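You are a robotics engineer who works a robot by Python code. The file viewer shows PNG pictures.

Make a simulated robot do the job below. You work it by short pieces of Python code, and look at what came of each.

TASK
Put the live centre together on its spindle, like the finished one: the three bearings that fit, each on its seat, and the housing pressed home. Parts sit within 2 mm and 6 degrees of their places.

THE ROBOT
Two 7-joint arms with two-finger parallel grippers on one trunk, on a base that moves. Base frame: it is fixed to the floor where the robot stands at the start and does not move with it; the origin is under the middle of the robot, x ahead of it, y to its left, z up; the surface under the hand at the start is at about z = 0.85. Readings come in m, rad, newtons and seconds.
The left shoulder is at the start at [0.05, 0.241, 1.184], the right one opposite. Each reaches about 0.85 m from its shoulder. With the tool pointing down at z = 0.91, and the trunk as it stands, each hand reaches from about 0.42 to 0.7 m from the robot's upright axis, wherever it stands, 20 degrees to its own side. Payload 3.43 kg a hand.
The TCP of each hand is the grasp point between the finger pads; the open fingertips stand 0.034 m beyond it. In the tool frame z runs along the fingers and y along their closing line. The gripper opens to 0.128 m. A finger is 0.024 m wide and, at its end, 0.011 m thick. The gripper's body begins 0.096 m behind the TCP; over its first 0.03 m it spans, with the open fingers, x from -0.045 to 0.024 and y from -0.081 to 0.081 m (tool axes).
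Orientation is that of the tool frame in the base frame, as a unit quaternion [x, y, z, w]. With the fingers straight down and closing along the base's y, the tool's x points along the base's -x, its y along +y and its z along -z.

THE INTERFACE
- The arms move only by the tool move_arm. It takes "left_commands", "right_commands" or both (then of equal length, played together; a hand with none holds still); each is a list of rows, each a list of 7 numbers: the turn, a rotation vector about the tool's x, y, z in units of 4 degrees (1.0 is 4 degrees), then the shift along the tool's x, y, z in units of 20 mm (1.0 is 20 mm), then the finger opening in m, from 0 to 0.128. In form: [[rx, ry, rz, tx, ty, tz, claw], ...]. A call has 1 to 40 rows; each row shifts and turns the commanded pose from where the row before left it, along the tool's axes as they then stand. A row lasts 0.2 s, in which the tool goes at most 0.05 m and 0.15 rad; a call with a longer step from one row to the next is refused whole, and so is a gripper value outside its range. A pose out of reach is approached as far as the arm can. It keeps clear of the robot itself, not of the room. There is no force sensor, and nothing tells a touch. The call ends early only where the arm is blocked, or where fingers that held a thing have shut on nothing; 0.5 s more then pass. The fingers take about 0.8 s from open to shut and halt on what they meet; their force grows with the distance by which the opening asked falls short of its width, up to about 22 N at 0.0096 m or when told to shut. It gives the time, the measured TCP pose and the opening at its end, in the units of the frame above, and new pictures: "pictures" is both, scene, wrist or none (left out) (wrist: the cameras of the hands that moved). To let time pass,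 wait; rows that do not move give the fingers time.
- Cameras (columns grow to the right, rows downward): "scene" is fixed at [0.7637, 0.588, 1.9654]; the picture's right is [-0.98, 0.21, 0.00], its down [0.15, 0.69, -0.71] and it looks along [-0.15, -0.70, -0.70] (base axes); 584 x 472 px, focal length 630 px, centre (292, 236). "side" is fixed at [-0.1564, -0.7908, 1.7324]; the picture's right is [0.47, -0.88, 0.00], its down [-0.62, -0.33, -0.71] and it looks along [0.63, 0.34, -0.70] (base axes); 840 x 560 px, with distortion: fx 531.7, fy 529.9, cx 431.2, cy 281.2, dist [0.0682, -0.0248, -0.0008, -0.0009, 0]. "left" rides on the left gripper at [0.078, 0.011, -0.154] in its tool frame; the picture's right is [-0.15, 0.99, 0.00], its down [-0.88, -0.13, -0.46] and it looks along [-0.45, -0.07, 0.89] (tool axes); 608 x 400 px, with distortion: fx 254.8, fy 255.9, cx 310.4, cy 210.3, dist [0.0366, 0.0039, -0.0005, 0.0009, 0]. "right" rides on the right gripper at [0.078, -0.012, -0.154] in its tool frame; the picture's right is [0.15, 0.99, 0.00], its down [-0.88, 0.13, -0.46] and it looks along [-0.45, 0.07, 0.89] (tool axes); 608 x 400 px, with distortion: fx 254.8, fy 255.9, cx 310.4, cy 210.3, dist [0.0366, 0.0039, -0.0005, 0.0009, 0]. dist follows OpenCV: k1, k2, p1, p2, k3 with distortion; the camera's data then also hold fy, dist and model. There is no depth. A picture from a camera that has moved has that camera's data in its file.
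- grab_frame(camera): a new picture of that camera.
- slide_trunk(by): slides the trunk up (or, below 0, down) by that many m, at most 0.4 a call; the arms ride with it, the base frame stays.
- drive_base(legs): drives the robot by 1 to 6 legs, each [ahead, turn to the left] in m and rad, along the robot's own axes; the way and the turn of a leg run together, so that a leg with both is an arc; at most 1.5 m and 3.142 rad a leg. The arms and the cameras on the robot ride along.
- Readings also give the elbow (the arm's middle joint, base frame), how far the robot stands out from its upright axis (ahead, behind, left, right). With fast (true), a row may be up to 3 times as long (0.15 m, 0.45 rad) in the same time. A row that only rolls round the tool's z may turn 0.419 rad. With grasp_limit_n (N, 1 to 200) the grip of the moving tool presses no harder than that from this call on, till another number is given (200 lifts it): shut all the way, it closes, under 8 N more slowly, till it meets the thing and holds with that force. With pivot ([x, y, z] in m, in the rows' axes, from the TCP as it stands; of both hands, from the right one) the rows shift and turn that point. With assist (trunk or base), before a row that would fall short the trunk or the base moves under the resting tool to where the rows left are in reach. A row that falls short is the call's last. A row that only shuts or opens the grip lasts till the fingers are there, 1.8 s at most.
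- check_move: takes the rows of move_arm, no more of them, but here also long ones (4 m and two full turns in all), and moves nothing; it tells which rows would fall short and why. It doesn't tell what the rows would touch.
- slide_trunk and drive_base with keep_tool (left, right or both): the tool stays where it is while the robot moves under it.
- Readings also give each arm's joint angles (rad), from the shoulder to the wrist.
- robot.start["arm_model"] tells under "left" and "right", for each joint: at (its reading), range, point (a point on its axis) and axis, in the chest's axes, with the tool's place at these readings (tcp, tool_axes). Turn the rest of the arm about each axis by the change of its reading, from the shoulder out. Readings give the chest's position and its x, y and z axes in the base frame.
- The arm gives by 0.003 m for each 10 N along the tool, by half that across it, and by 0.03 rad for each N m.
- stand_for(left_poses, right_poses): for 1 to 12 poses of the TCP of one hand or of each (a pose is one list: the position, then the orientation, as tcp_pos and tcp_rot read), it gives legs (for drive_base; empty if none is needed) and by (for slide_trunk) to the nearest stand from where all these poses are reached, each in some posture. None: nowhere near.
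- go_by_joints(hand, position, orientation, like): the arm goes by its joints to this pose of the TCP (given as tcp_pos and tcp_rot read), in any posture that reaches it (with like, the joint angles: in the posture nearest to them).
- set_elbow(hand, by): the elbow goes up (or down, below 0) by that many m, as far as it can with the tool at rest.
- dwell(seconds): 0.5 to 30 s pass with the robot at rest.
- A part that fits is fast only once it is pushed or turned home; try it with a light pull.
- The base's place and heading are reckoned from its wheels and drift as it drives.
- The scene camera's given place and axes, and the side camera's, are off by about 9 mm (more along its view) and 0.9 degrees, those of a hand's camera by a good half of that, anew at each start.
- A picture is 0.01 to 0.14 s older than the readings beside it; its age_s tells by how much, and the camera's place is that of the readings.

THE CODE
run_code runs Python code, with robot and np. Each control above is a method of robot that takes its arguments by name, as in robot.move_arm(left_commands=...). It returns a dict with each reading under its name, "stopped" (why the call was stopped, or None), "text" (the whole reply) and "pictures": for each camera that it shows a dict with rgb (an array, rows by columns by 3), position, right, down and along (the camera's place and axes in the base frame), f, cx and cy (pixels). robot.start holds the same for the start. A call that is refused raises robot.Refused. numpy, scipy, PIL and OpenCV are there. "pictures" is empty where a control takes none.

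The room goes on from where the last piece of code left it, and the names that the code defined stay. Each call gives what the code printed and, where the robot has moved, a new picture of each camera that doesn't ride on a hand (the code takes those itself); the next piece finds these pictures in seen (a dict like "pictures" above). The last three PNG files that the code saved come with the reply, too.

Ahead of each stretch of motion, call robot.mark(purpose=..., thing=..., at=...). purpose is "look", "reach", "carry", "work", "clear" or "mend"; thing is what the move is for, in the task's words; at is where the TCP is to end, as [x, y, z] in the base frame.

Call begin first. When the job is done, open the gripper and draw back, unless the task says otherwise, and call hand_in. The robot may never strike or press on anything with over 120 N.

Request:
begin()

```text
The code runs in /workdir/runs/start0.
t: 0.0
left_tcp_pos: [0.3676, -0.0633, 1.2114]
left_tcp_rot: [0.0, 1.0, 0.0, 0.001]
left_opening: 0.1279
left_joint angles: [2.128, -0.019, -1.386, 1.285, -1.061, 1.866, -1.709]
left_elbow: [0.3116, 0.216, 1.3512]
right_tcp_pos: [0.3053, -0.4044, 1.2194]
right_tcp_rot: [0.0, 1.0, 0.0, 0.0]
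right_opening: 0.128
right_joint angles: [0.133, 2.082, 0.407, 1.812, -0.906, 1.913, -2.709]
right_elbow: [0.0473, -0.5051, 1.3429]
trunk travel left (down, up): [-0.355, 0.046]
robot x, y, heading: [-0.003, 0.0004, 0.004]
stands out: [0.412, 0.28, 0.293, 0.579]
chest position: [-0.0001, 0.0003, 1.184]
chest axes: [[1.0, 0.0, 0.0], [0.0, 1.0, 0.0], [0.0, 0.0, 1.0]]
at 0 s; pictures: scene, side
```

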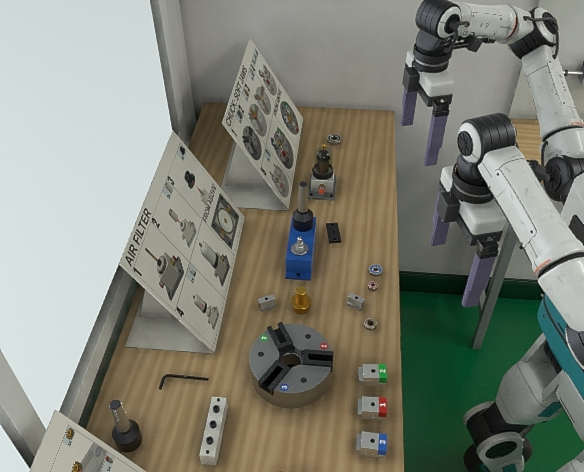

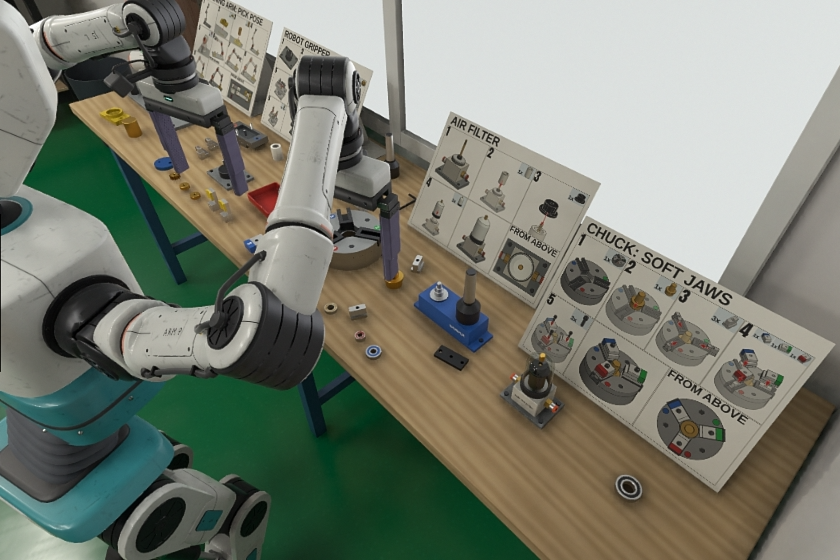

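```python
import cv2, json
from PIL import Image
print(robot.start.keys())
print(robot.start['text'])
P=robot.start['pictures']
for k,v in P.items():
    print(k,{a:(b if a!='rgb' else b.shape) for a,b in v.items()})
def crop(img,x0,y0,x1,y1,s,name):
    c=img[y0:y1,x0:x1]
    c=cv2.resize(c,None,fx=s,fy=s,interpolation=cv2.INTER_CUBIC)
    Image.fromarray(c).save(name)
crop(P['scene']['rgb'],230,110,410,350,5,'a.png')
crop(P['side']['rgb'],300,230,660,520,3.5,'b.png')
crop(P['scene']['rgb'],0,280,420,472,3,'c.png')
print(json.dumps(robot.start['arm_model'],default=str))
```

```text
dict_keys(['stopped', 'text', 't', 'left_tcp_pos', 'left_tcp_rot', 'left_opening', 'left_joint angles', 'left_elbow', 'right_tcp_pos', 'right_tcp_rot', 'right_opening', 'right_joint angles', 'right_elbow', 'trunk travel left (down, up)', 'robot x, y, heading', 'stands out', 'chest position', 'chest axes', 'pictures', 'arm_model'])
t: 0.0
left_tcp_pos: [0.3676, -0.0633, 1.2114]
left_tcp_rot: [0.0, 1.0, 0.0, 0.001]
left_opening: 0.1279
left_joint angles: [2.128, -0.019, -1.386, 1.285, -1.061, 1.866, -1.709]
left_elbow: [0.3116, 0.216, 1.3512]
right_tcp_pos: [0.3053, -0.4044, 1.2194]
right_tcp_rot: [0.0, 1.0, 0.0, 0.0]
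right_opening: 0.128
right_joint angles: [0.133, 2.082, 0.407, 1.812, -0.906, 1.913, -2.709]
right_elbow: [0.0473, -0.5051, 1.3429]
trunk travel left (down, up): [-0.355, 0.046]
robot x, y, heading: [-0.003, 0.0004, 0.004]
stands out: [0.412, 0.28, 0.293, 0.579]
chest position: [-0.0001, 0.0003, 1.184]
chest axes: [[1.0, 0.0, 0.0], [0.0, 1.0, 0.0], [0.0, 0.0, 1.0]]
scene {'position': array([0.7637, 0.588 , 1.9654]), 'right': array([-0.9782,  0.2075,  0.    ]), 'down': array([ 0.1455,  0.6862, -0.7127]), 'along': array([-0.1479, -0.6972, -0.7014]), 'f': 630.2, 'cx': 292.0, 'cy': 236.0, 'age_s': 0.072, 'rgb': (472, 584, 3)}
right {'position': array([ 0.2288, -0.4155,  1.3731]), 'right': array([-1.459e-01,  9.893e-01,  2.000e-04]), 'down': array([0.8804, 0.1298, 0.4562]), 'along': array([ 0.4513,  0.0667, -0.8899]), 'f': 254.8, 'cx': 310.4, 'cy': 210.3, 'fy': 255.9, 'dist': array([ 0.0366,  0.0039, -0.0005,  0.0009,  0.    ]), 'model': 'radial', 'age_s': 0.015, 'rgb': (400, 608, 3)}
left {'position': array([ 0.2892, -0.0524,  1.3644]), 'right': array([ 0.1457,  0.9894, -0.0022]), 'down': array([ 0.8808, -0.1287,  0.4555]), 'along': array([ 0.4504, -0.0683, -0.8902]), 'f': 254.8, 'cx': 310.4, 'cy': 210.3, 'fy': 255.9, 'dist': array([ 0.0366,  0.0039, -0.0005,  0.0009,  0.    ]), 'model': 'radial', 'age_s': 0.032, 'rgb': (400, 608, 3)}
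side {'position': array([-0.1564, -0.7908,  1.7324]), 'right': array([ 0.4744, -0.8803,  0.    ]), 'down': array([-0.6195, -0.3338, -0.7105]), 'along': array([ 0.6255,  0.337 , -0.7037]), 'f': 531.7, 'cx': 431.2, 'cy': 281.2, 'fy': 529.9, 'dist': array([ 0.0682, -0.0248, -0.0008, -0.0009,  0.    ]), 'model': 'radial', 'age_s': 0.088, 'rgb': (560, 840, 3)}
{"left": {"at": [2.12791, -0.0185, -1.38562, 1.28386, -1.06203, 1.86523, -1.70798], "range": [[-1.15192, 2.96706], [-0.40143, 2.56563], [-2.56563, 2.56563], [0.03491, 2.51327], [-2.86234, 2.86234], [-2.00713, 2.00713], [-3.00197, 3.00197]], "point": [[0.05, 0.1767, 0.0], [0.05, 0.2411, 0.0], [0.1289, 0.2394, 0.0492], [0.3108, 0.2158, 0.1668], [0.3404, 0.13, 0.204], [0.3673, -0.0634, 0.2632], [0.3673, -0.0634, 0.2082]], "axis": [[0.0, -1.0, 0.0], [-0.5288, 0.0, 0.8487], [-0.8486, 0.0185, -0.5287], [0.5169, -0.1841, -0.836], [-0.132, 0.9478, -0.2903], [0.9905, 0.1377, -0.0007], [0.0007, 0.0002, 1.0]], "slides": [false, false, false, false, false, false, false], "tcp": [0.3672, -0.0634, 0.0272], "tool_axes": [[-1.0, -0.0009, 0.0007], [-0.0009, 1.0, -0.0002], [-0.0007, -0.0002, -1.0]]}, "right": {"at": [0.13317, 2.08148, 0.40666, 1.81113, -0.906, 1.91253, -2.70893], "range": [[-1.15192, 2.96706], [-0.40143, 2.56563], [-2.56563, 2.56563], [0.03491, 2.51327], [-2.86234, 2.86234], [-2.00713, 2.00713], [-3.00197, 3.00197]], "point": [[0.05, -0.1768, 0.0], [0.05, -0.2412, 0.0], [0.044, -0.3223, 0.045], [0.0472, -0.5077, 0.1594], [0.1321, -0.4858, 0.2032], [0.3066, -0.4052, 0.2717], [0.3066, -0.4051, 0.2167]], "axis": [[0.0, -1.0, 0.0], [-0.9912, 0.0, -0.1327], [-0.0649, -0.8725, 0.4844], [-0.4984, 0.4488, 0.7417], [0.8551, 0.3953, 0.3353], [-0.4198, 0.9076, 0.0004], [0.0, 0.0004, -1.0]], "slides": [false, false, false, false, false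, false, false], "tcp": [0.3066, -0.4051, 0.0357], "tool_axes": [[-1.0, -0.0005, 0.0], [-0.0005, 1.0, 0.0004], [0.0, 0.0004, -1.0]]}}
at 0 s; pictures: a.png, b.png, c.png
```

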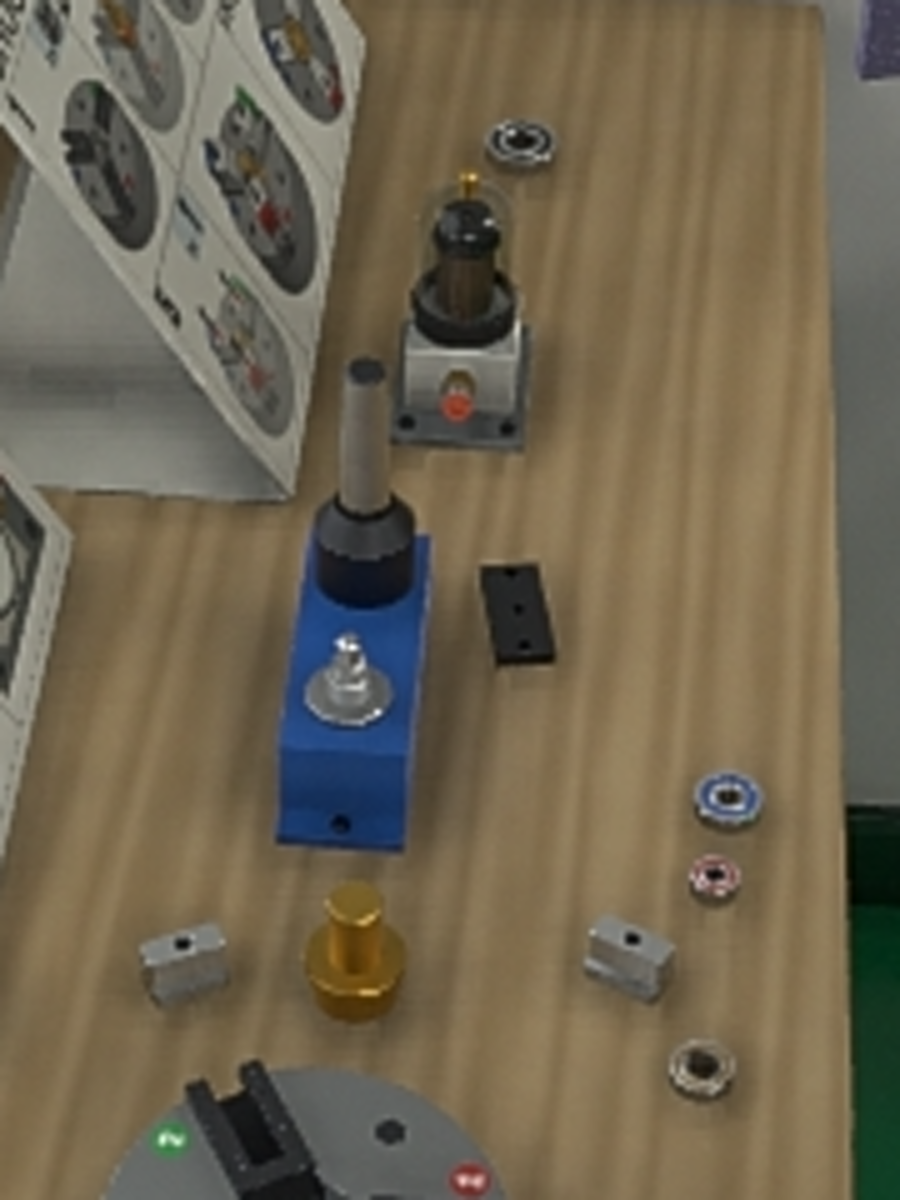

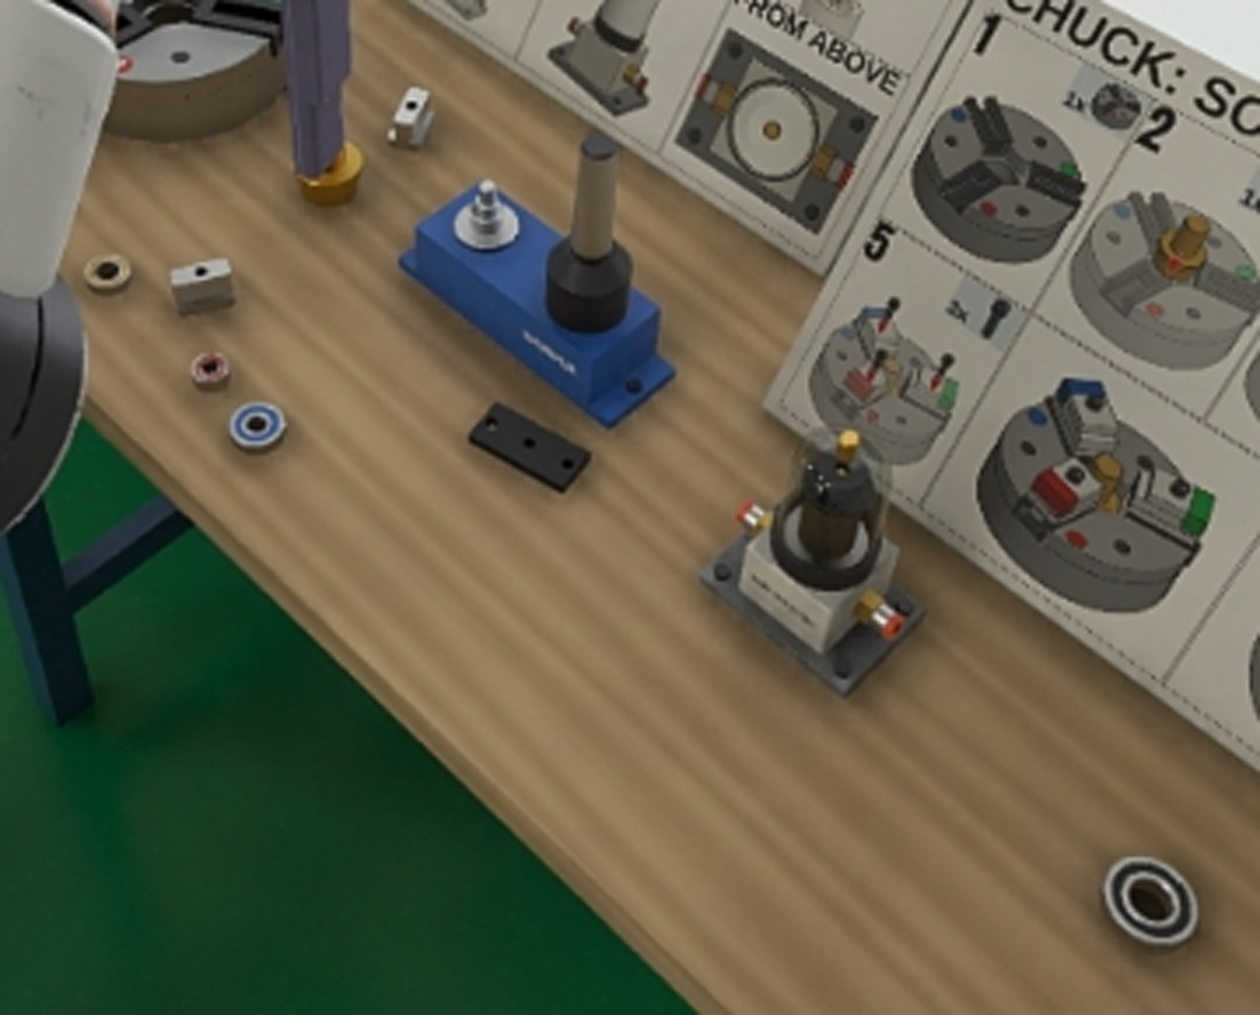

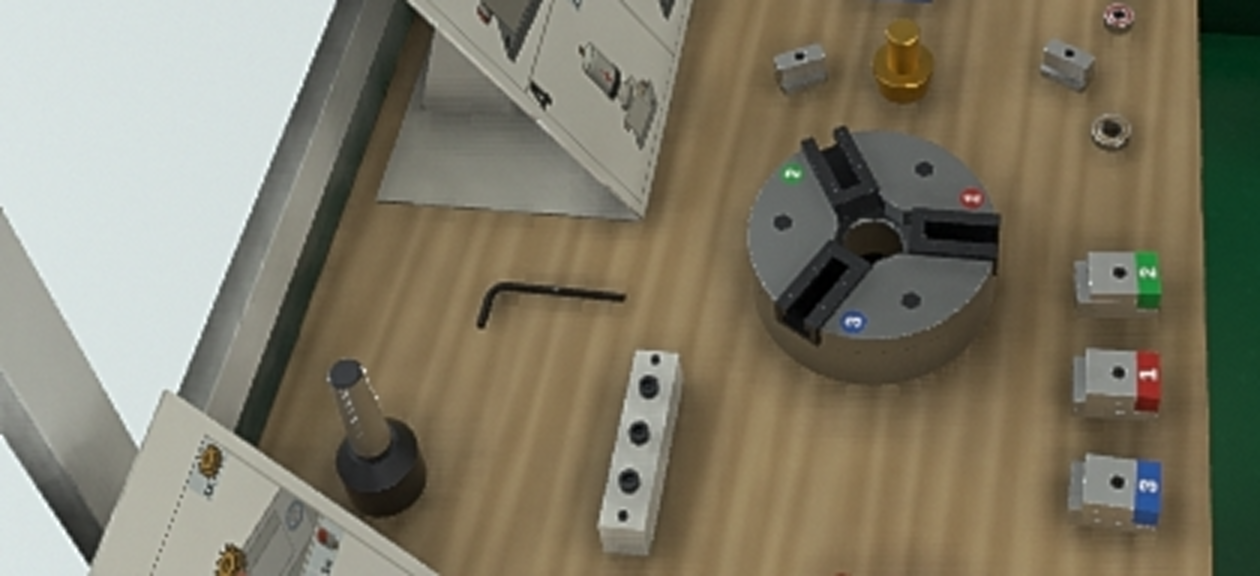

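```python
crop(P['left']['rgb'],0,0,608,400,2,'a.png')
crop(P['right']['rgb'],0,0,608,400,2,'b.png')
crop(P['side']['rgb'],60,60,440,290,3.5,'c.png')
```

```text
at 0 s; pictures: a.png, b.png, c.png
```

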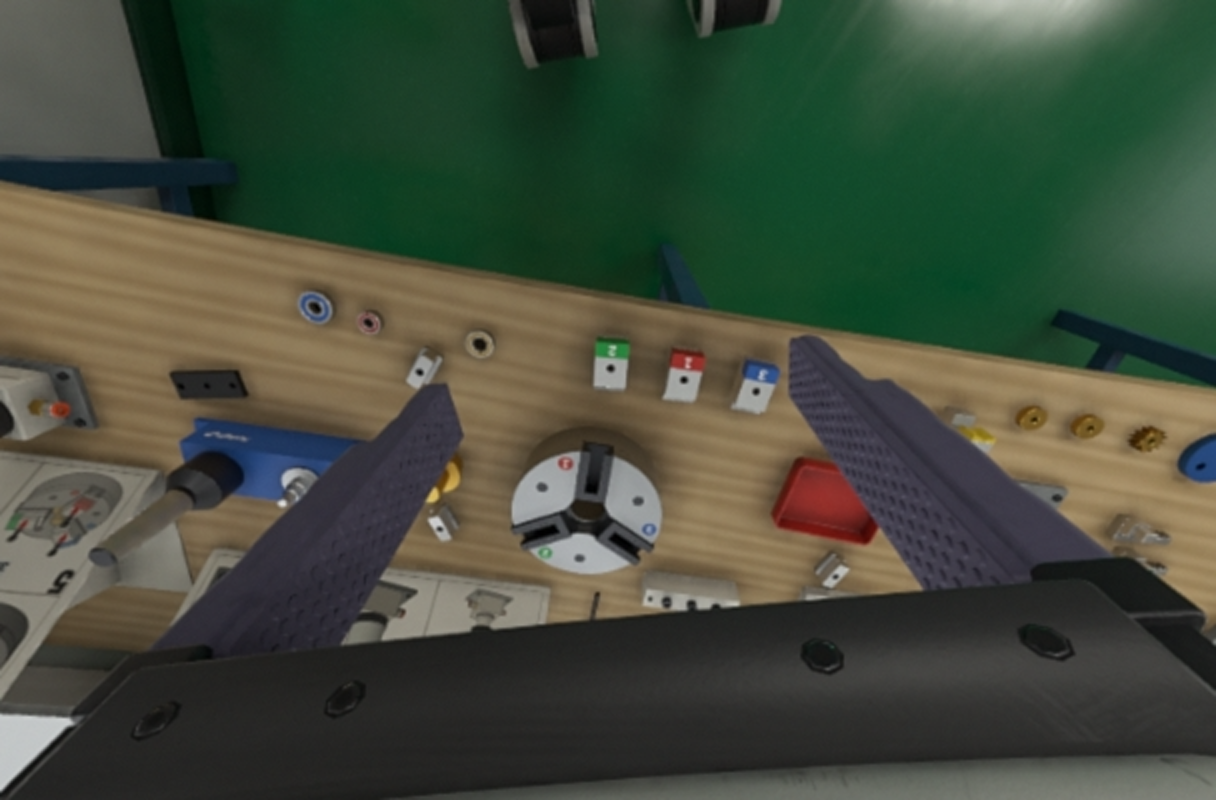

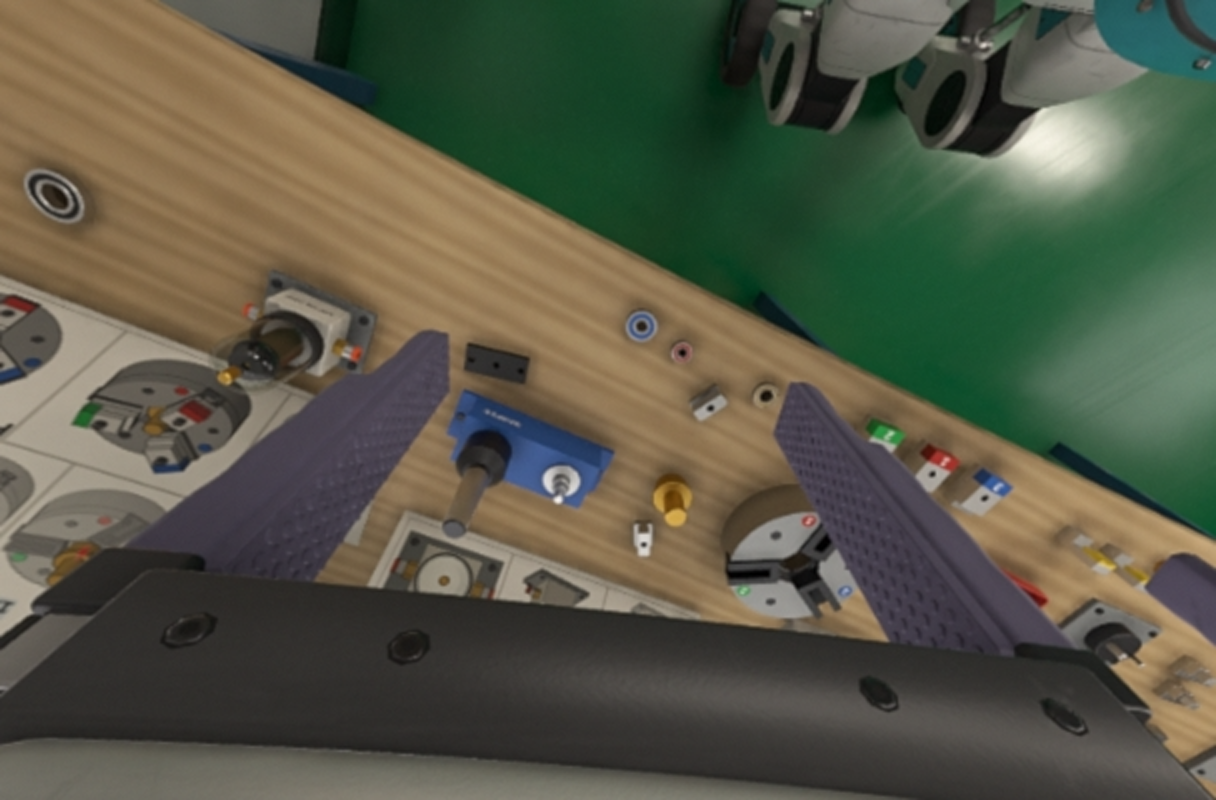

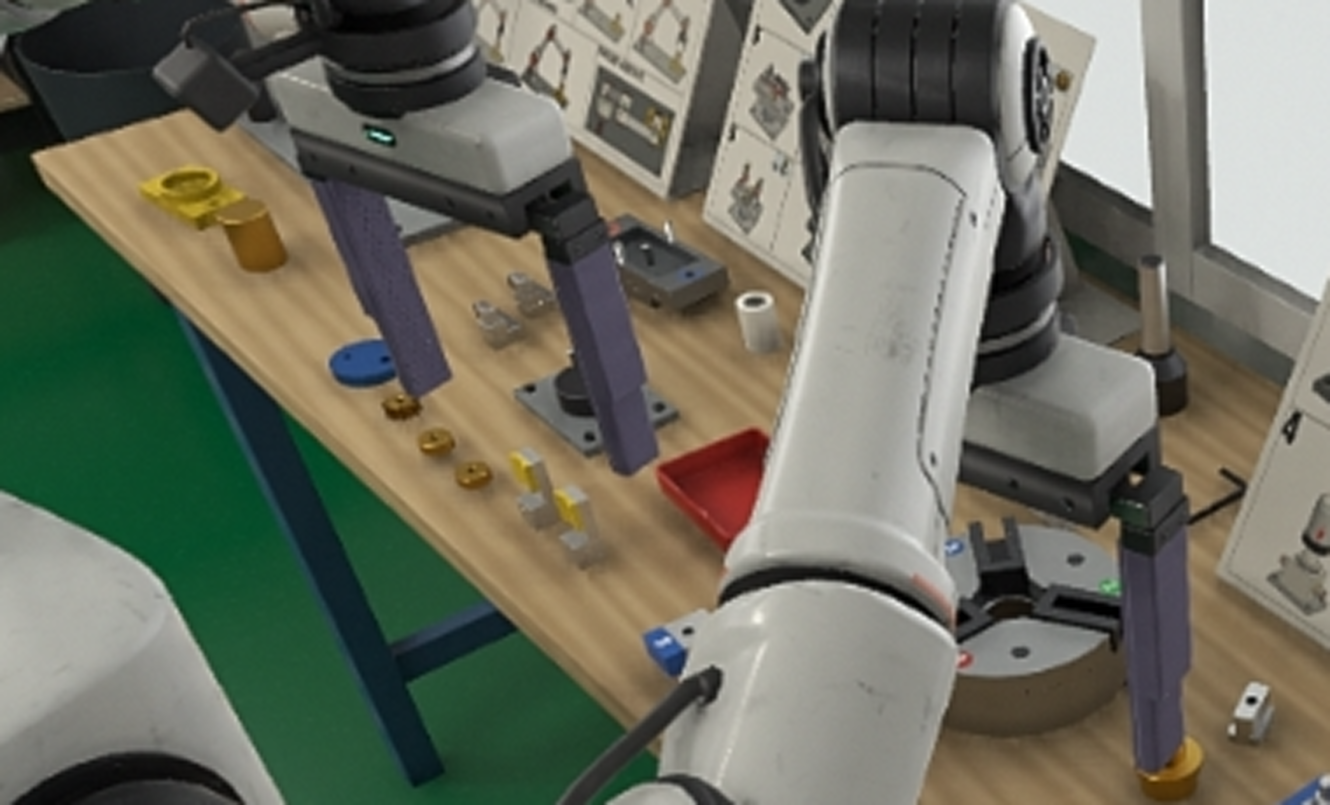

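```python
from scipy.spatial.transform import Rotation as Rot
def camR(c): return np.array([c['right'],c['down'],c['along']],float)
def camK(c): return np.array([[c['f'],0,c['cx']],[0,c.get('fy',c['f']),c['cy']],[0,0,1.]])
def camD(c): return np.array(c.get('dist',np.zeros(5)),float)
def ray(c,uv):
    p=cv2.undistortPoints(np.array([[uv]],float),camK(c),camD(c))[0,0]
    d=camR(c).T@np.array([p[0],p[1],1.]); return d/np.linalg.norm(d)
def onz(c,uv,z):
    d=ray(c,uv); o=np.array(c['position']); return o+d*(z-o[2])/d[2]
def proj(c,X):
    X=np.atleast_2d(np.array(X,float)); Y=(X-np.array(c['position']))@camR(c).T
    uv,_=cv2.projectPoints(Y,np.zeros(3),np.zeros(3),camK(c),camD(c)); return uv[:,0,:]
def tri(obs):
    A=np.zeros((3,3));b=np.zeros(3)
    for c,uv in obs:
        d=ray(c,uv);M=np.eye(3)-np.outer(d,d);A+=M;b+=M@np.array(c['position'])
    X=np.linalg.solve(A,b)
    return X,[np.round(proj(c,X)[0]-uv,1) for c,uv in obs]
def tile(items,name,cols=4,h=16,s=10):
    T=[]
    for img,(u,v) in items:
        u=int(round(u));v=int(round(v))
        im=cv2.copyMakeBorder(img,h,h,h,h,cv2.BORDER_CONSTANT)
        c=im[v:v+2*h,u:u+2*h]
        c=cv2.resize(c,None,fx=s,fy=s,interpolation=cv2.INTER_CUBIC).copy()
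        cv2.putText(c,f"{u-h},{v-h}",(2,12),cv2.FONT_HERSHEY_SIMPLEX,0.45,(255,255,0),1)
        T.append(c)
    while len(T)%cols: T.append(np.zeros_like(T[0]))
    Image.fromarray(np.vstack([np.hstack(T[i:i+cols]) for i in range(0,len(T),cols)])).save(name)
fr=[robot.grab_frame(camera='side') for i in range(3)]
print(fr[0].keys(), fr[0]['text'])
ims=[f['pictures']['side']['rgb'].astype(float) for f in fr]
print(np.std(ims[0]-ims[1]),np.std(ims[0]-P['side']['rgb']))
sc,sd,R_,L_=[P[k]['rgb'] for k in('scene','side','right','left')]
tile([(sc,(334,139)),(sc,(375,270)),(sc,(373,285)),(sc,(370,324)),
      (sd,(629,487)),(sd,(373,351)),(sd,(360,335)),(sd,(330,308)),
      (R_,(28,98)),(R_,(320,163)),(R_,(341,176)),(R_,(383,198))],'a.png')
tile([(sc,(299,245)),(sd,(439,291)),(R_,(280,242)),(L_,(148,243))],'b.png',cols=2,h=18,s=14)
```

```text
dict_keys(['stopped', 'text', 'taken', 'pictures']) taken
1.1036807420617998 1.3078643538682637
at 0 s; pictures: a.png, b.png
```

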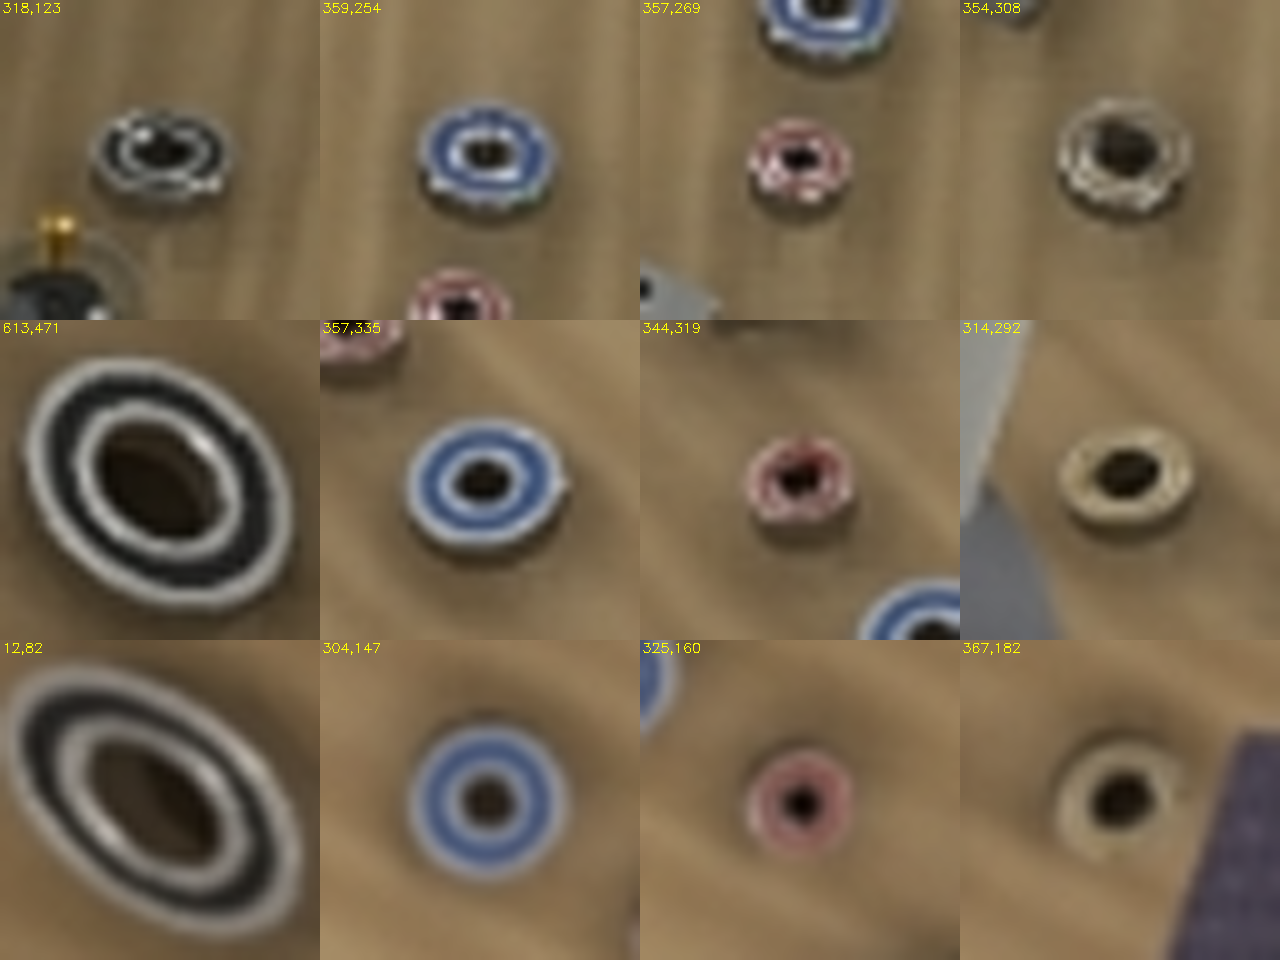

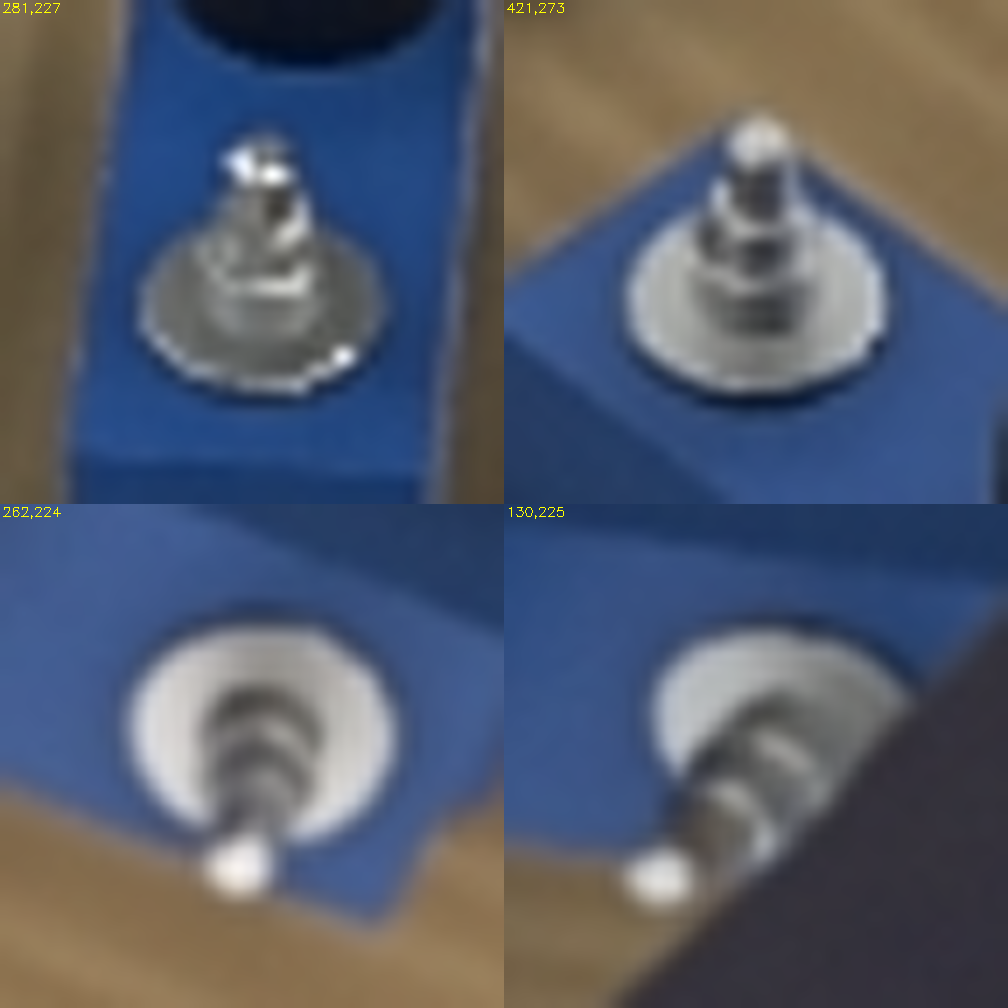

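```python
tile([(L_,(158,153)),(L_,(184,161)),(L_,(240,172)),(L_,(52,278)),
      (sc,(303,184)),(sd,(471,272)),(R_,(227,263)),(sc,(115,404)),
      (sc,(333,232)),(sd,(451,356)),(R_,(248,182)),(L_,(103,192)),
      (sc,(356,298)),(sd,(357,308)),(R_,(355,204)),(L_,(210,186))],'a.png')
tile([(sc,(266,298)),(sd,(418,260)),(R_,(322,272)),(L_,(220,263)),
      (sc,(373,371)),(sc,(373,404)),(sc,(372,441)),(sd,(257,240)),
      (L_,(305,184)),(L_,(342,190)),(L_,(378,196)),(sd,(389,134)),
      (R_,(466,237)),(R_,(492,249)),(sc,(301,290)),(R_,(337,257))],'b.png')
tile([(sc,(308,336)),(sd,(351,246)),(R_,(388,267)),(L_,(271,244)),
      (sc,(261,354)),(sd,(367,220)),(R_,(385,301)),(L_,(290,279)),
      (sc,(324,346)),(sc,(304,380)),(R_,(404,260)),(L_,(283,232)),
      (L_,(319,250)),(sc,(324,146)),(sd,(542,356)),(R_,(113,188))],'c.png')
```

```text
at 0 s; pictures: a.png, b.png, c.png
```

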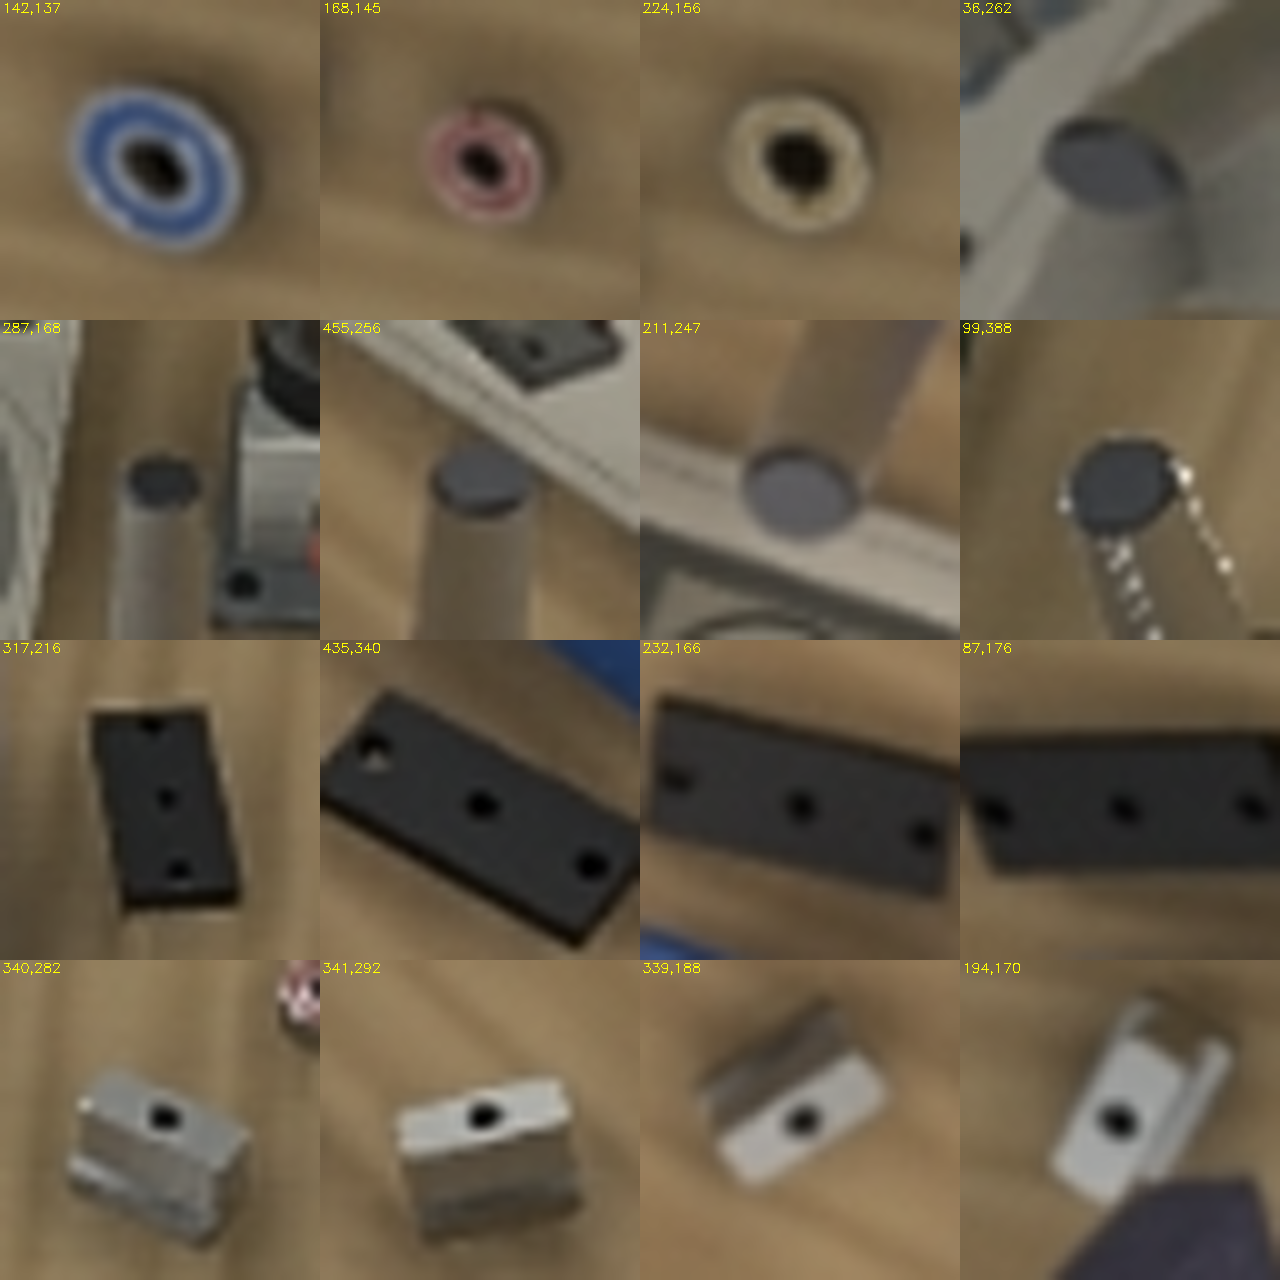

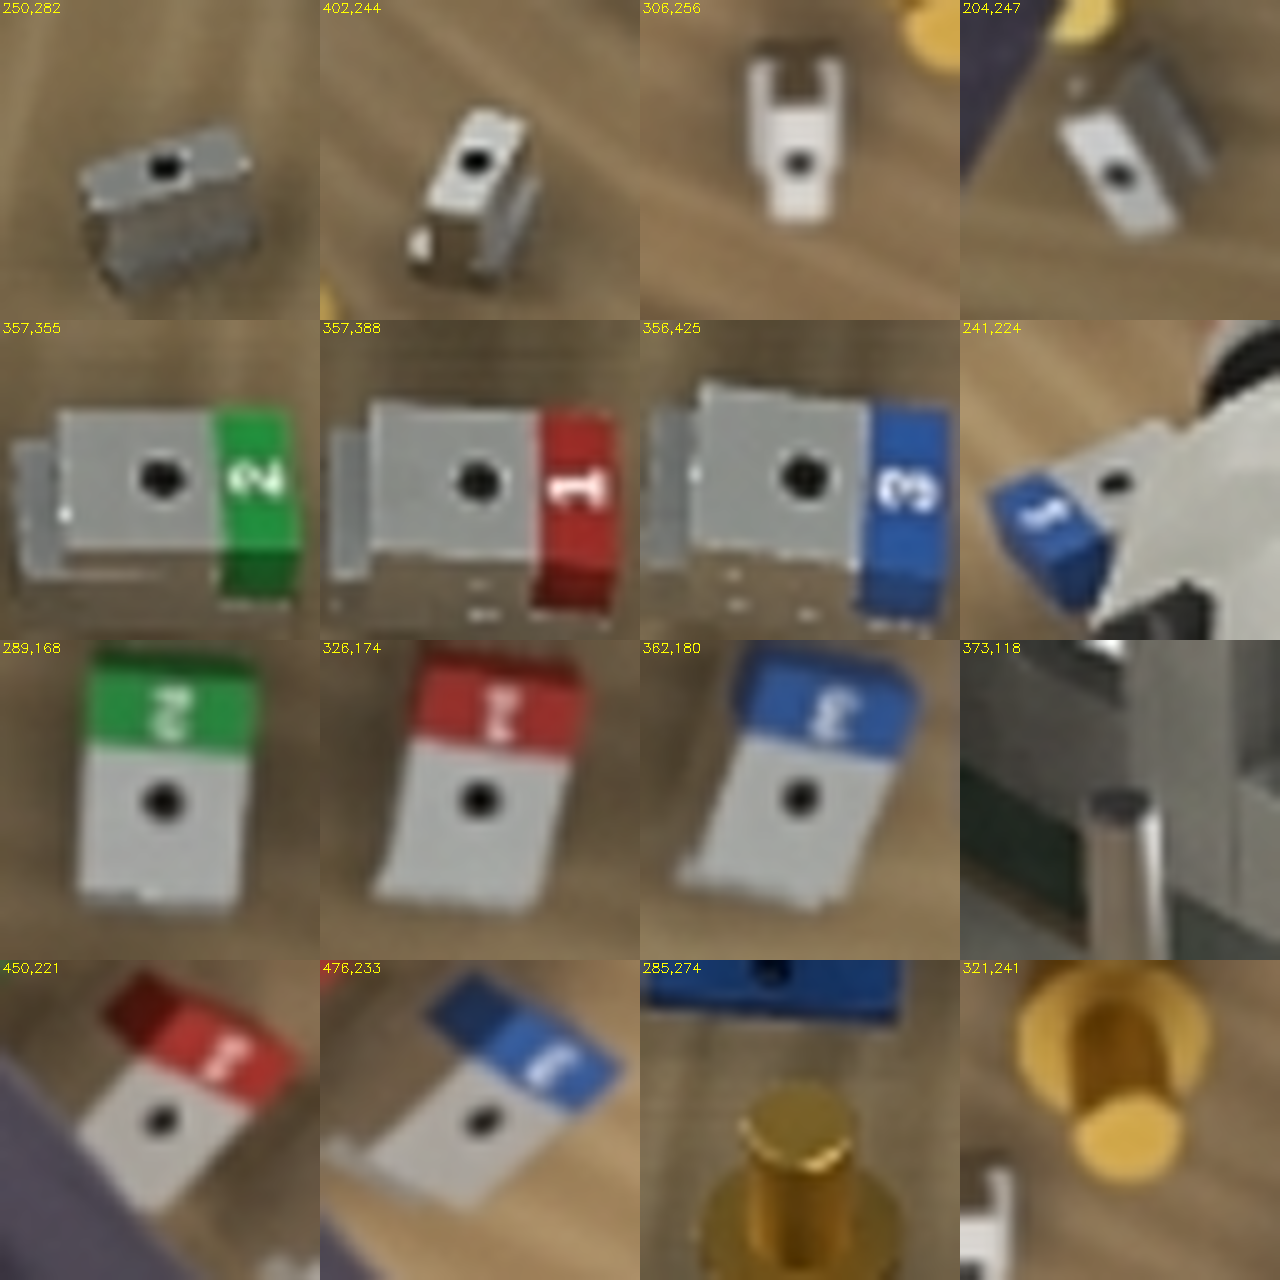

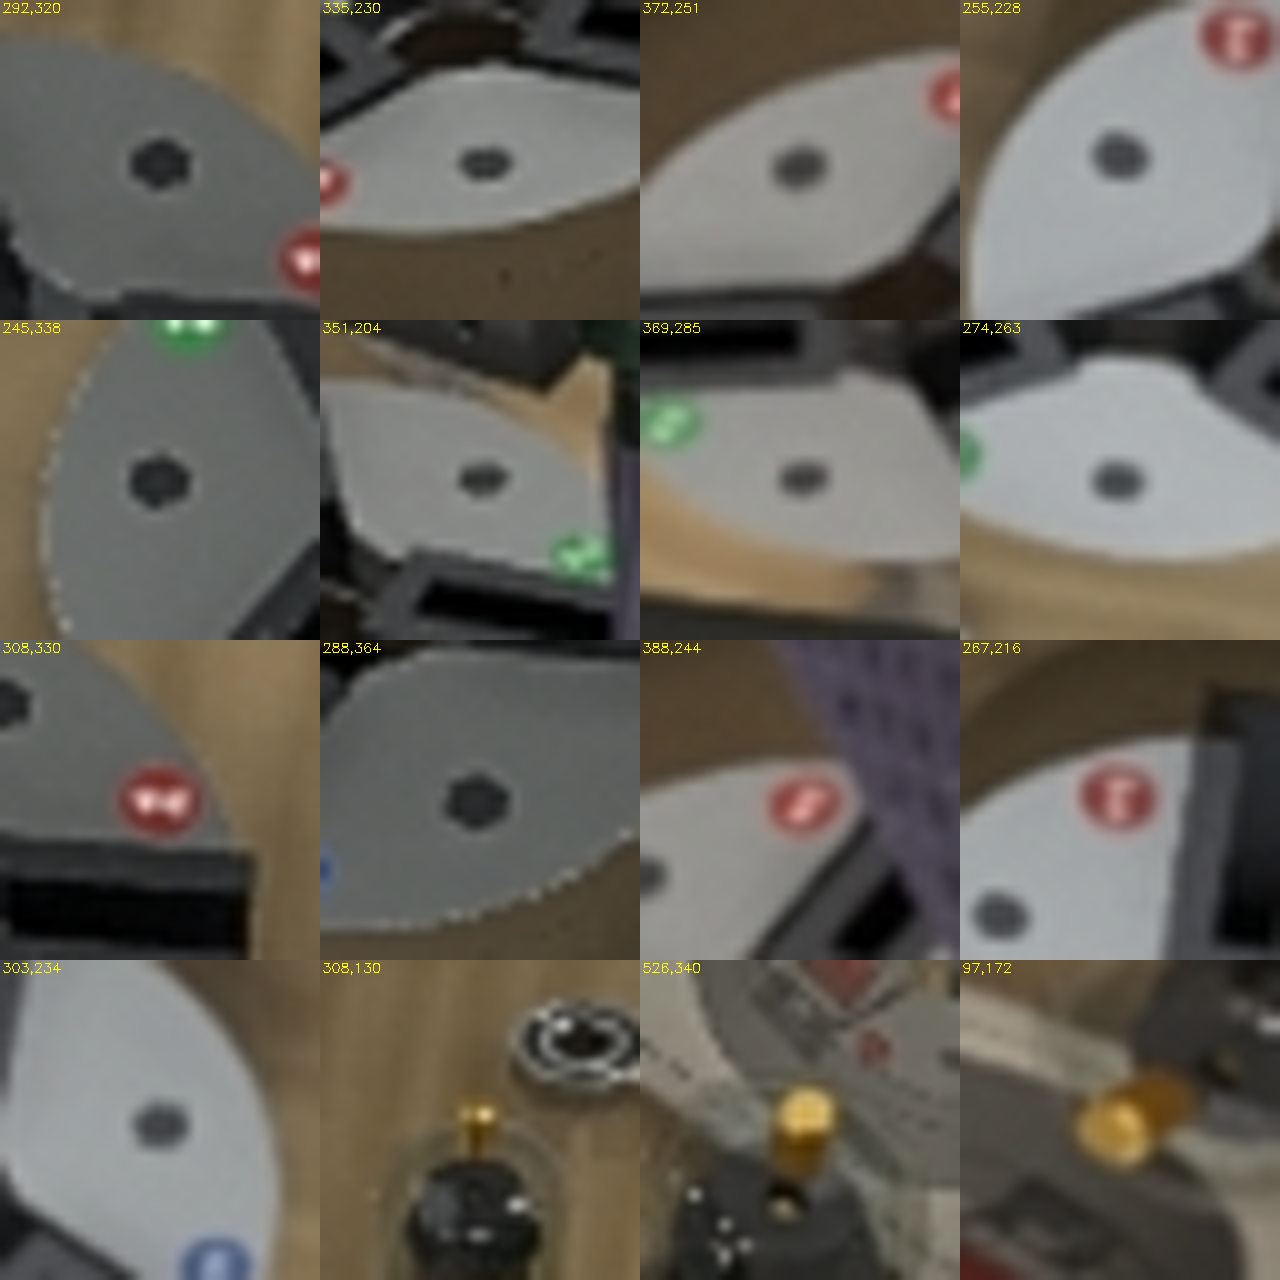

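```python
from scipy.optimize import least_squares
def tp(ox,oy,X,Y,s=10,w=320): return (ox+((X%w)+0.5)/s-0.5, oy+((Y%w)+0.5)/s-0.5)
VIEWS={'scene':('scene',P['scene']),'side':('side',P['side']),'R0':('right',P['right']),'L0':('left',P['left'])}
OBS={}
def add(n,v,uv): OBS.setdefault(n,{})[v]=np.array(uv,float)
for n,v,uv in [('black','scene',(333.75,137.75)),('blue','scene',(375.25,268.95)),('red','scene',(372.55,284.45)),('tan','scene',(370.05,322.55)),
 ('black','side',(628.35,486.65)),('blue','side',(372.95,350.75)),('red','side',(359.55,334.35)),('tan','side',(330.25,306.95)),
 ('black','R0',(27.0,97.6)),('blue','R0',(320.45,162.65)),('red','R0',(340.75,175.85)),('tan','R0',(382.75,197.55)),
 ('tip','scene',(299.1,237.8)),('tip','side',(438.75,282.4)),('tip','R0',(278.6,249.5)),('tip','L0',(140.6,251.4)),
 ('flange','scene',(299.3,248.25)),('flange','side',(438.6,293.8)),('flange','R0',(280.3,240.0)),
 ('blue','L0',tp(142,137,156,168)),('red','L0',tp(168,145,482,164)),('tan','L0',tp(224,156,799,162)),('stop','L0',tp(36,262,1108,170)),
 ('stop','scene',tp(287,168,163,481)),('stop','side',tp(455,256,483,476)),('stop','R0',tp(211,247,799,497)),('htop','scene',tp(99,388,1123,486)),
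 ('pl2','scene',tp(317,216,167,797)),('pl2','side',tp(435,340,482,805)),('pl2','R0',tp(232,166,801,806)),('pl2','L0',tp(87,176,1125,809)),
 ('pl1','scene',tp(317,216,152,725)),('pl1','side',tp(435,340,591,865)),('pl1','R0',tp(232,166,676,780)),('pl1','L0',tp(87,176,995,811)),
 ('pl3','scene',tp(317,216,178,870)),('pl3','side',tp(435,340,374,748)),('pl3','R0',tp(232,166,924,834)),('pl3','L0',tp(87,176,1252,807)),
 ('n1','scene',tp(340,282,165,1117)),('n1','side',tp(341,292,484,1116)),('n1','R0',tp(339,188,803,1121)),('n1','L0',tp(194,170,1119,1121)),
 ('n2','scene',tp(250,282,165,167)),('n2','side',tp(402,244,476,161)),('n2','R0',tp(306,256,799,162)),('n2','L0',tp(204,247,1120,175)),
 ('j2','scene',tp(357,355,162,478)),('j1','scene',tp(357,388,479,482)),('j3','scene',tp(356,425,805,477)),('j3','side',tp(241,224,1115,483)),
 ('j2','L0',tp(289,168,163,802)),('j1','L0',tp(326,174,480,800)),('j3','L0',tp(362,180,801,797)),('htop','side',tp(373,118,1118,803)),
 ('j1','R0',tp(450,221,162,1121)),('j3','R0',tp(476,233,483,1121)),('br','scene',tp(285,274,799,1125)),('br','R0',tp(321,241,1127,1138)),
 ('c1','scene',tp(292,320,160,164)),('c1','side',tp(335,230,485,163)),('c1','R0',tp(372,251,799,167)),('c1','L0',tp(255,228,1120,156)),
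 ('c2','scene',tp(245,338,159,481)),('c2','side',tp(351,204,483,479)),('c2','R0',tp(369,285,803,479)),('c2','L0',tp(274,263,1118,481)),
 ('cr','scene',tp(308,330,159,802)),('c3','scene',tp(288,364,477,802)),('cr','R0',tp(388,244,804,804)),('cr','L0',tp(267,216,1118,798)),
 ('c3','L0',tp(303,234,160,1125)),('af','scene',tp(308,130,478,1112)),('af','side',tp(526,340,806,1112)),('af','R0',tp(97,172,1113,1131))]:
    add(n,v,uv)
CN=['scene','side','right','left']
CORR={k:np.zeros(6) for k in CN}
def corr(c,p):
    R=camR(c); U,_,Vt=np.linalg.svd(R); R=U@Vt
    R2=Rot.from_rotvec(p[:3]).as_matrix()@R
    d=dict(c); d['position']=np.array(c['position'])+R.T@p[3:6]
    d['right'],d['down'],d['along']=R2; return d
def fproj(c,X):
    X=np.atleast_2d(X);Y=(X-c['position'])@camR(c).T
    x=Y[:,0]/Y[:,2];y=Y[:,1]/Y[:,2];k1,k2,p1,p2,k3=camD(c);r2=x*x+y*y;q=1+k1*r2+k2*r2*r2+k3*r2**3
    return np.c_[c['f']*(x*q+2*p1*x*y+p2*(r2+2*x*x))+c['cx'],c.get('fy',c['f'])*(y*q+p1*(r2+2*y*y)+2*p2*x*y)+c['cy']]
PT={}
def BA(extra=None,sig=0.25,verbose=True):
    names=[n for n in OBS if len(OBS[n])>=2]
    hv=[v for v in VIEWS if VIEWS[v][0] in('left','right')]
    x0=[CORR[k] for k in CN]+[np.zeros(6) for v in hv]
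    for n in names:
        x0.append(PT[n] if n in PT else tri([(corr(VIEWS[v][1],CORR[VIEWS[v][0]]),uv) for v,uv in OBS[n].items()])[0])
    x0=np.concatenate(x0); o=24+6*len(hv)
    byv={v:[i for i,n in enumerate(names) if v in OBS[n]] for v in VIEWS}
    def cams(x):
        C={}
        for v,(k,c) in VIEWS.items():
            p=x[6*CN.index(k):6*CN.index(k)+6]
            if v in hv: p=p+x[24+6*hv.index(v):30+6*hv.index(v)]
            C[v]=corr(c,p)
        return C
    def f(x):
        r=[];X=x[o:].reshape(-1,3);C=cams(x)
        for v,ii in byv.items():
            if ii: r.append(((fproj(C[v],X[ii])-np.array([OBS[names[i]][v] for i in ii]))/sig).ravel())
        for i,k in enumerate(CN):
            s=1 if i<2 else 0.55
            r.append(x[6*i:6*i+6]/(s*np.array([.009,.009,.009,.005,.005,.008])))
        for i in range(len(hv)): r.append(x[24+6*i:30+6*i]/np.array([.001,.001,.001,.0003,.0003,.0003]))
        if extra: r.append(np.array(extra(dict(zip(names,X)),{k:x[6*i:6*i+6] for i,k in enumerate(CN)})))
        return np.concatenate(r)
    s=least_squares(f,x0,x_scale=0.001,loss='soft_l1',f_scale=2)
    cov=np.linalg.inv(s.jac.T@s.jac);sd_=np.sqrt(np.diag(cov))
    for i,k in enumerate(CN):
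        CORR[k]=s.x[6*i:6*i+6]
        print(k,np.round(np.degrees(CORR[k][:3]),2),np.round(CORR[k][3:]*1000,1),'+-',np.round(np.degrees(sd_[6*i:6*i+3]),2),np.round(sd_[6*i+3:6*i+6]*1000,1))
    C=cams(s.x)
    for i,n in enumerate(names):
        PT[n]=s.x[o+3*i:o+3*i+3]
        if verbose: print(n,np.round(PT[n],4),np.round(sd_[o+3*i:o+3*i+3]*1000,1),{v:round(float(np.linalg.norm(fproj(C[v],PT[n])[0]-uv)),2) for v,uv in OBS[n].items()})
    return C
def ex(X,c): return [(X['c1'][2]-X['c2'][2])/.0002,(X['c1'][2]-X['c3'][2])/.0002,(X['n1'][2]-X['n2'][2])/.0002,(X['j1'][2]-X['j2'][2])/.0002,(X['j3'][2]-X['j2'][2])/.0002,(X['pl1'][2]-X['pl3'][2])/.0002,(X['black'][2]-X['blue'][2])/.0015]
C=BA(ex)
```

```text
scene [ 0.07  0.48 -0.2 ] [-5.5 -6.7  9.6] +- [0.13 0.16 0.18] [4.2 3.9 6.7]
side [ 0.17 -0.23  0.24] [-2.9 -0.3 -4.7] +- [0.15 0.18 0.17] [3.5 3.1 5. ]
right [ 0.29 -0.47 -0.06] [-1.2 -1.   0.5] +- [0.17 0.16 0.17] [2.2 2.1 2.8]
left [-0.03  0.02  0.47] [ 3.3 -0.3  0.5] +- [0.17 0.17 0.17] [2.5 2.1 2.8]
black [ 0.3432 -0.8958  0.863 ] [3.2 4.5 4.3] {'scene': 0.12, 'side': 0.09, 'R0': 0.13}
blue [ 0.3782 -0.3693  0.862 ] [2.6 2.5 4.1] {'scene': 0.09, 'side': 0.09, 'R0': 0.1, 'L0': 0.07}
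red [ 0.3993 -0.3225  0.8643] [2.7 2.5 4.1] {'scene': 0.14, 'side': 0.17, 'R0': 0.06, 'L0': 0.17}
tan [ 0.4361 -0.2202  0.8613] [2.7 2.5 4.1] {'scene': 0.08, 'side': 0.04, 'R0': 0.06, 'L0': 0.1}
tip [ 0.5484 -0.4315  0.9414] [3.  2.7 3.7] {'scene': 0.2, 'side': 0.15, 'R0': 0.02, 'L0': 0.15}
flange [ 0.5483 -0.4314  0.9065] [3.1 2.7 3.9] {'scene': 0.01, 'side': 0.06, 'R0': 0.07}
stop [ 0.5228 -0.5118  1.0327] [2.9 2.7 3.4] {'L0': 0.04, 'scene': 0.13, 'side': 0.2, 'R0': 0.12}
htop [ 0.9603 -0.0561  0.9815] [4.8 3.5 3.9] {'scene': 0.06, 'side': 0.1}
pl2 [ 0.4433 -0.5154  0.8604] [2.9 2.9 4.1] {'scene': 0.16, 'side': 0.05, 'R0': 0.06, 'L0': 0.11}
pl1 [ 0.4406 -0.5416  0.8604] [2.9 2.9 4.1] {'scene': 0.2, 'side': 0.05, 'R0': 0.35, 'L0': 0.11}
pl3 [ 0.4462 -0.4894  0.8604] [2.9 2.8 4.1] {'scene': 0.26, 'side': 0.17, 'R0': 0.12, 'L0': 0.07}
n1 [ 0.4515 -0.2823  0.8783] [2.7 2.5 4. ] {'scene': 0.14, 'side': 0.05, 'R0': 0.05, 'L0': 0.03}
n2 [ 0.6478 -0.3218  0.8783] [3.4 2.7 4. ] {'scene': 0.1, 'side': 0.02, 'R0': 0.16, 'L0': 0.09}
j2 [ 0.472  -0.089   0.8824] [2.8 2.8 4. ] {'scene': 0.04, 'L0': 0.04}
j1 [ 0.4946 -0.0169  0.8825] [2.9 2.9 4. ] {'scene': 0.05, 'L0': 0.01, 'R0': 0.07}
j3 [0.5172 0.055  0.8824] [3.  3.2 4.1] {'scene': 0.02, 'side': 0.03, 'L0': 0.02, 'R0': 0.02}
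br [ 0.5744 -0.2999  0.9134] [3.1 2.6 3.9] {'scene': 0.04, 'R0': 0.04}
c1 [ 0.5855 -0.1795  0.9096] [3.1 2.6 3.9] {'scene': 0.1, 'side': 0.13, 'R0': 0.06, 'L0': 0.07}
c2 [ 0.6874 -0.1568  0.9096] [3.5 2.8 3.9] {'scene': 0.06, 'side': 0.1, 'R0': 0.04, 'L0': 0.03}
cr [ 0.5596 -0.1489  0.9098] [3.  2.7 3.9] {'scene': 0.02, 'R0': 0.06, 'L0': 0.05}
c3 [ 0.6169 -0.0799  0.9096] [3.3 2.8 3.9] {'scene': 0.04, 'L0': 0.05}
af [ 0.4283 -0.6952  0.9959] [2.9 3.4 3.6] {'scene': 0.15, 'side': 0.06, 'R0': 0.12}
at 0 s; pictures: none, as the robot has not moved
```

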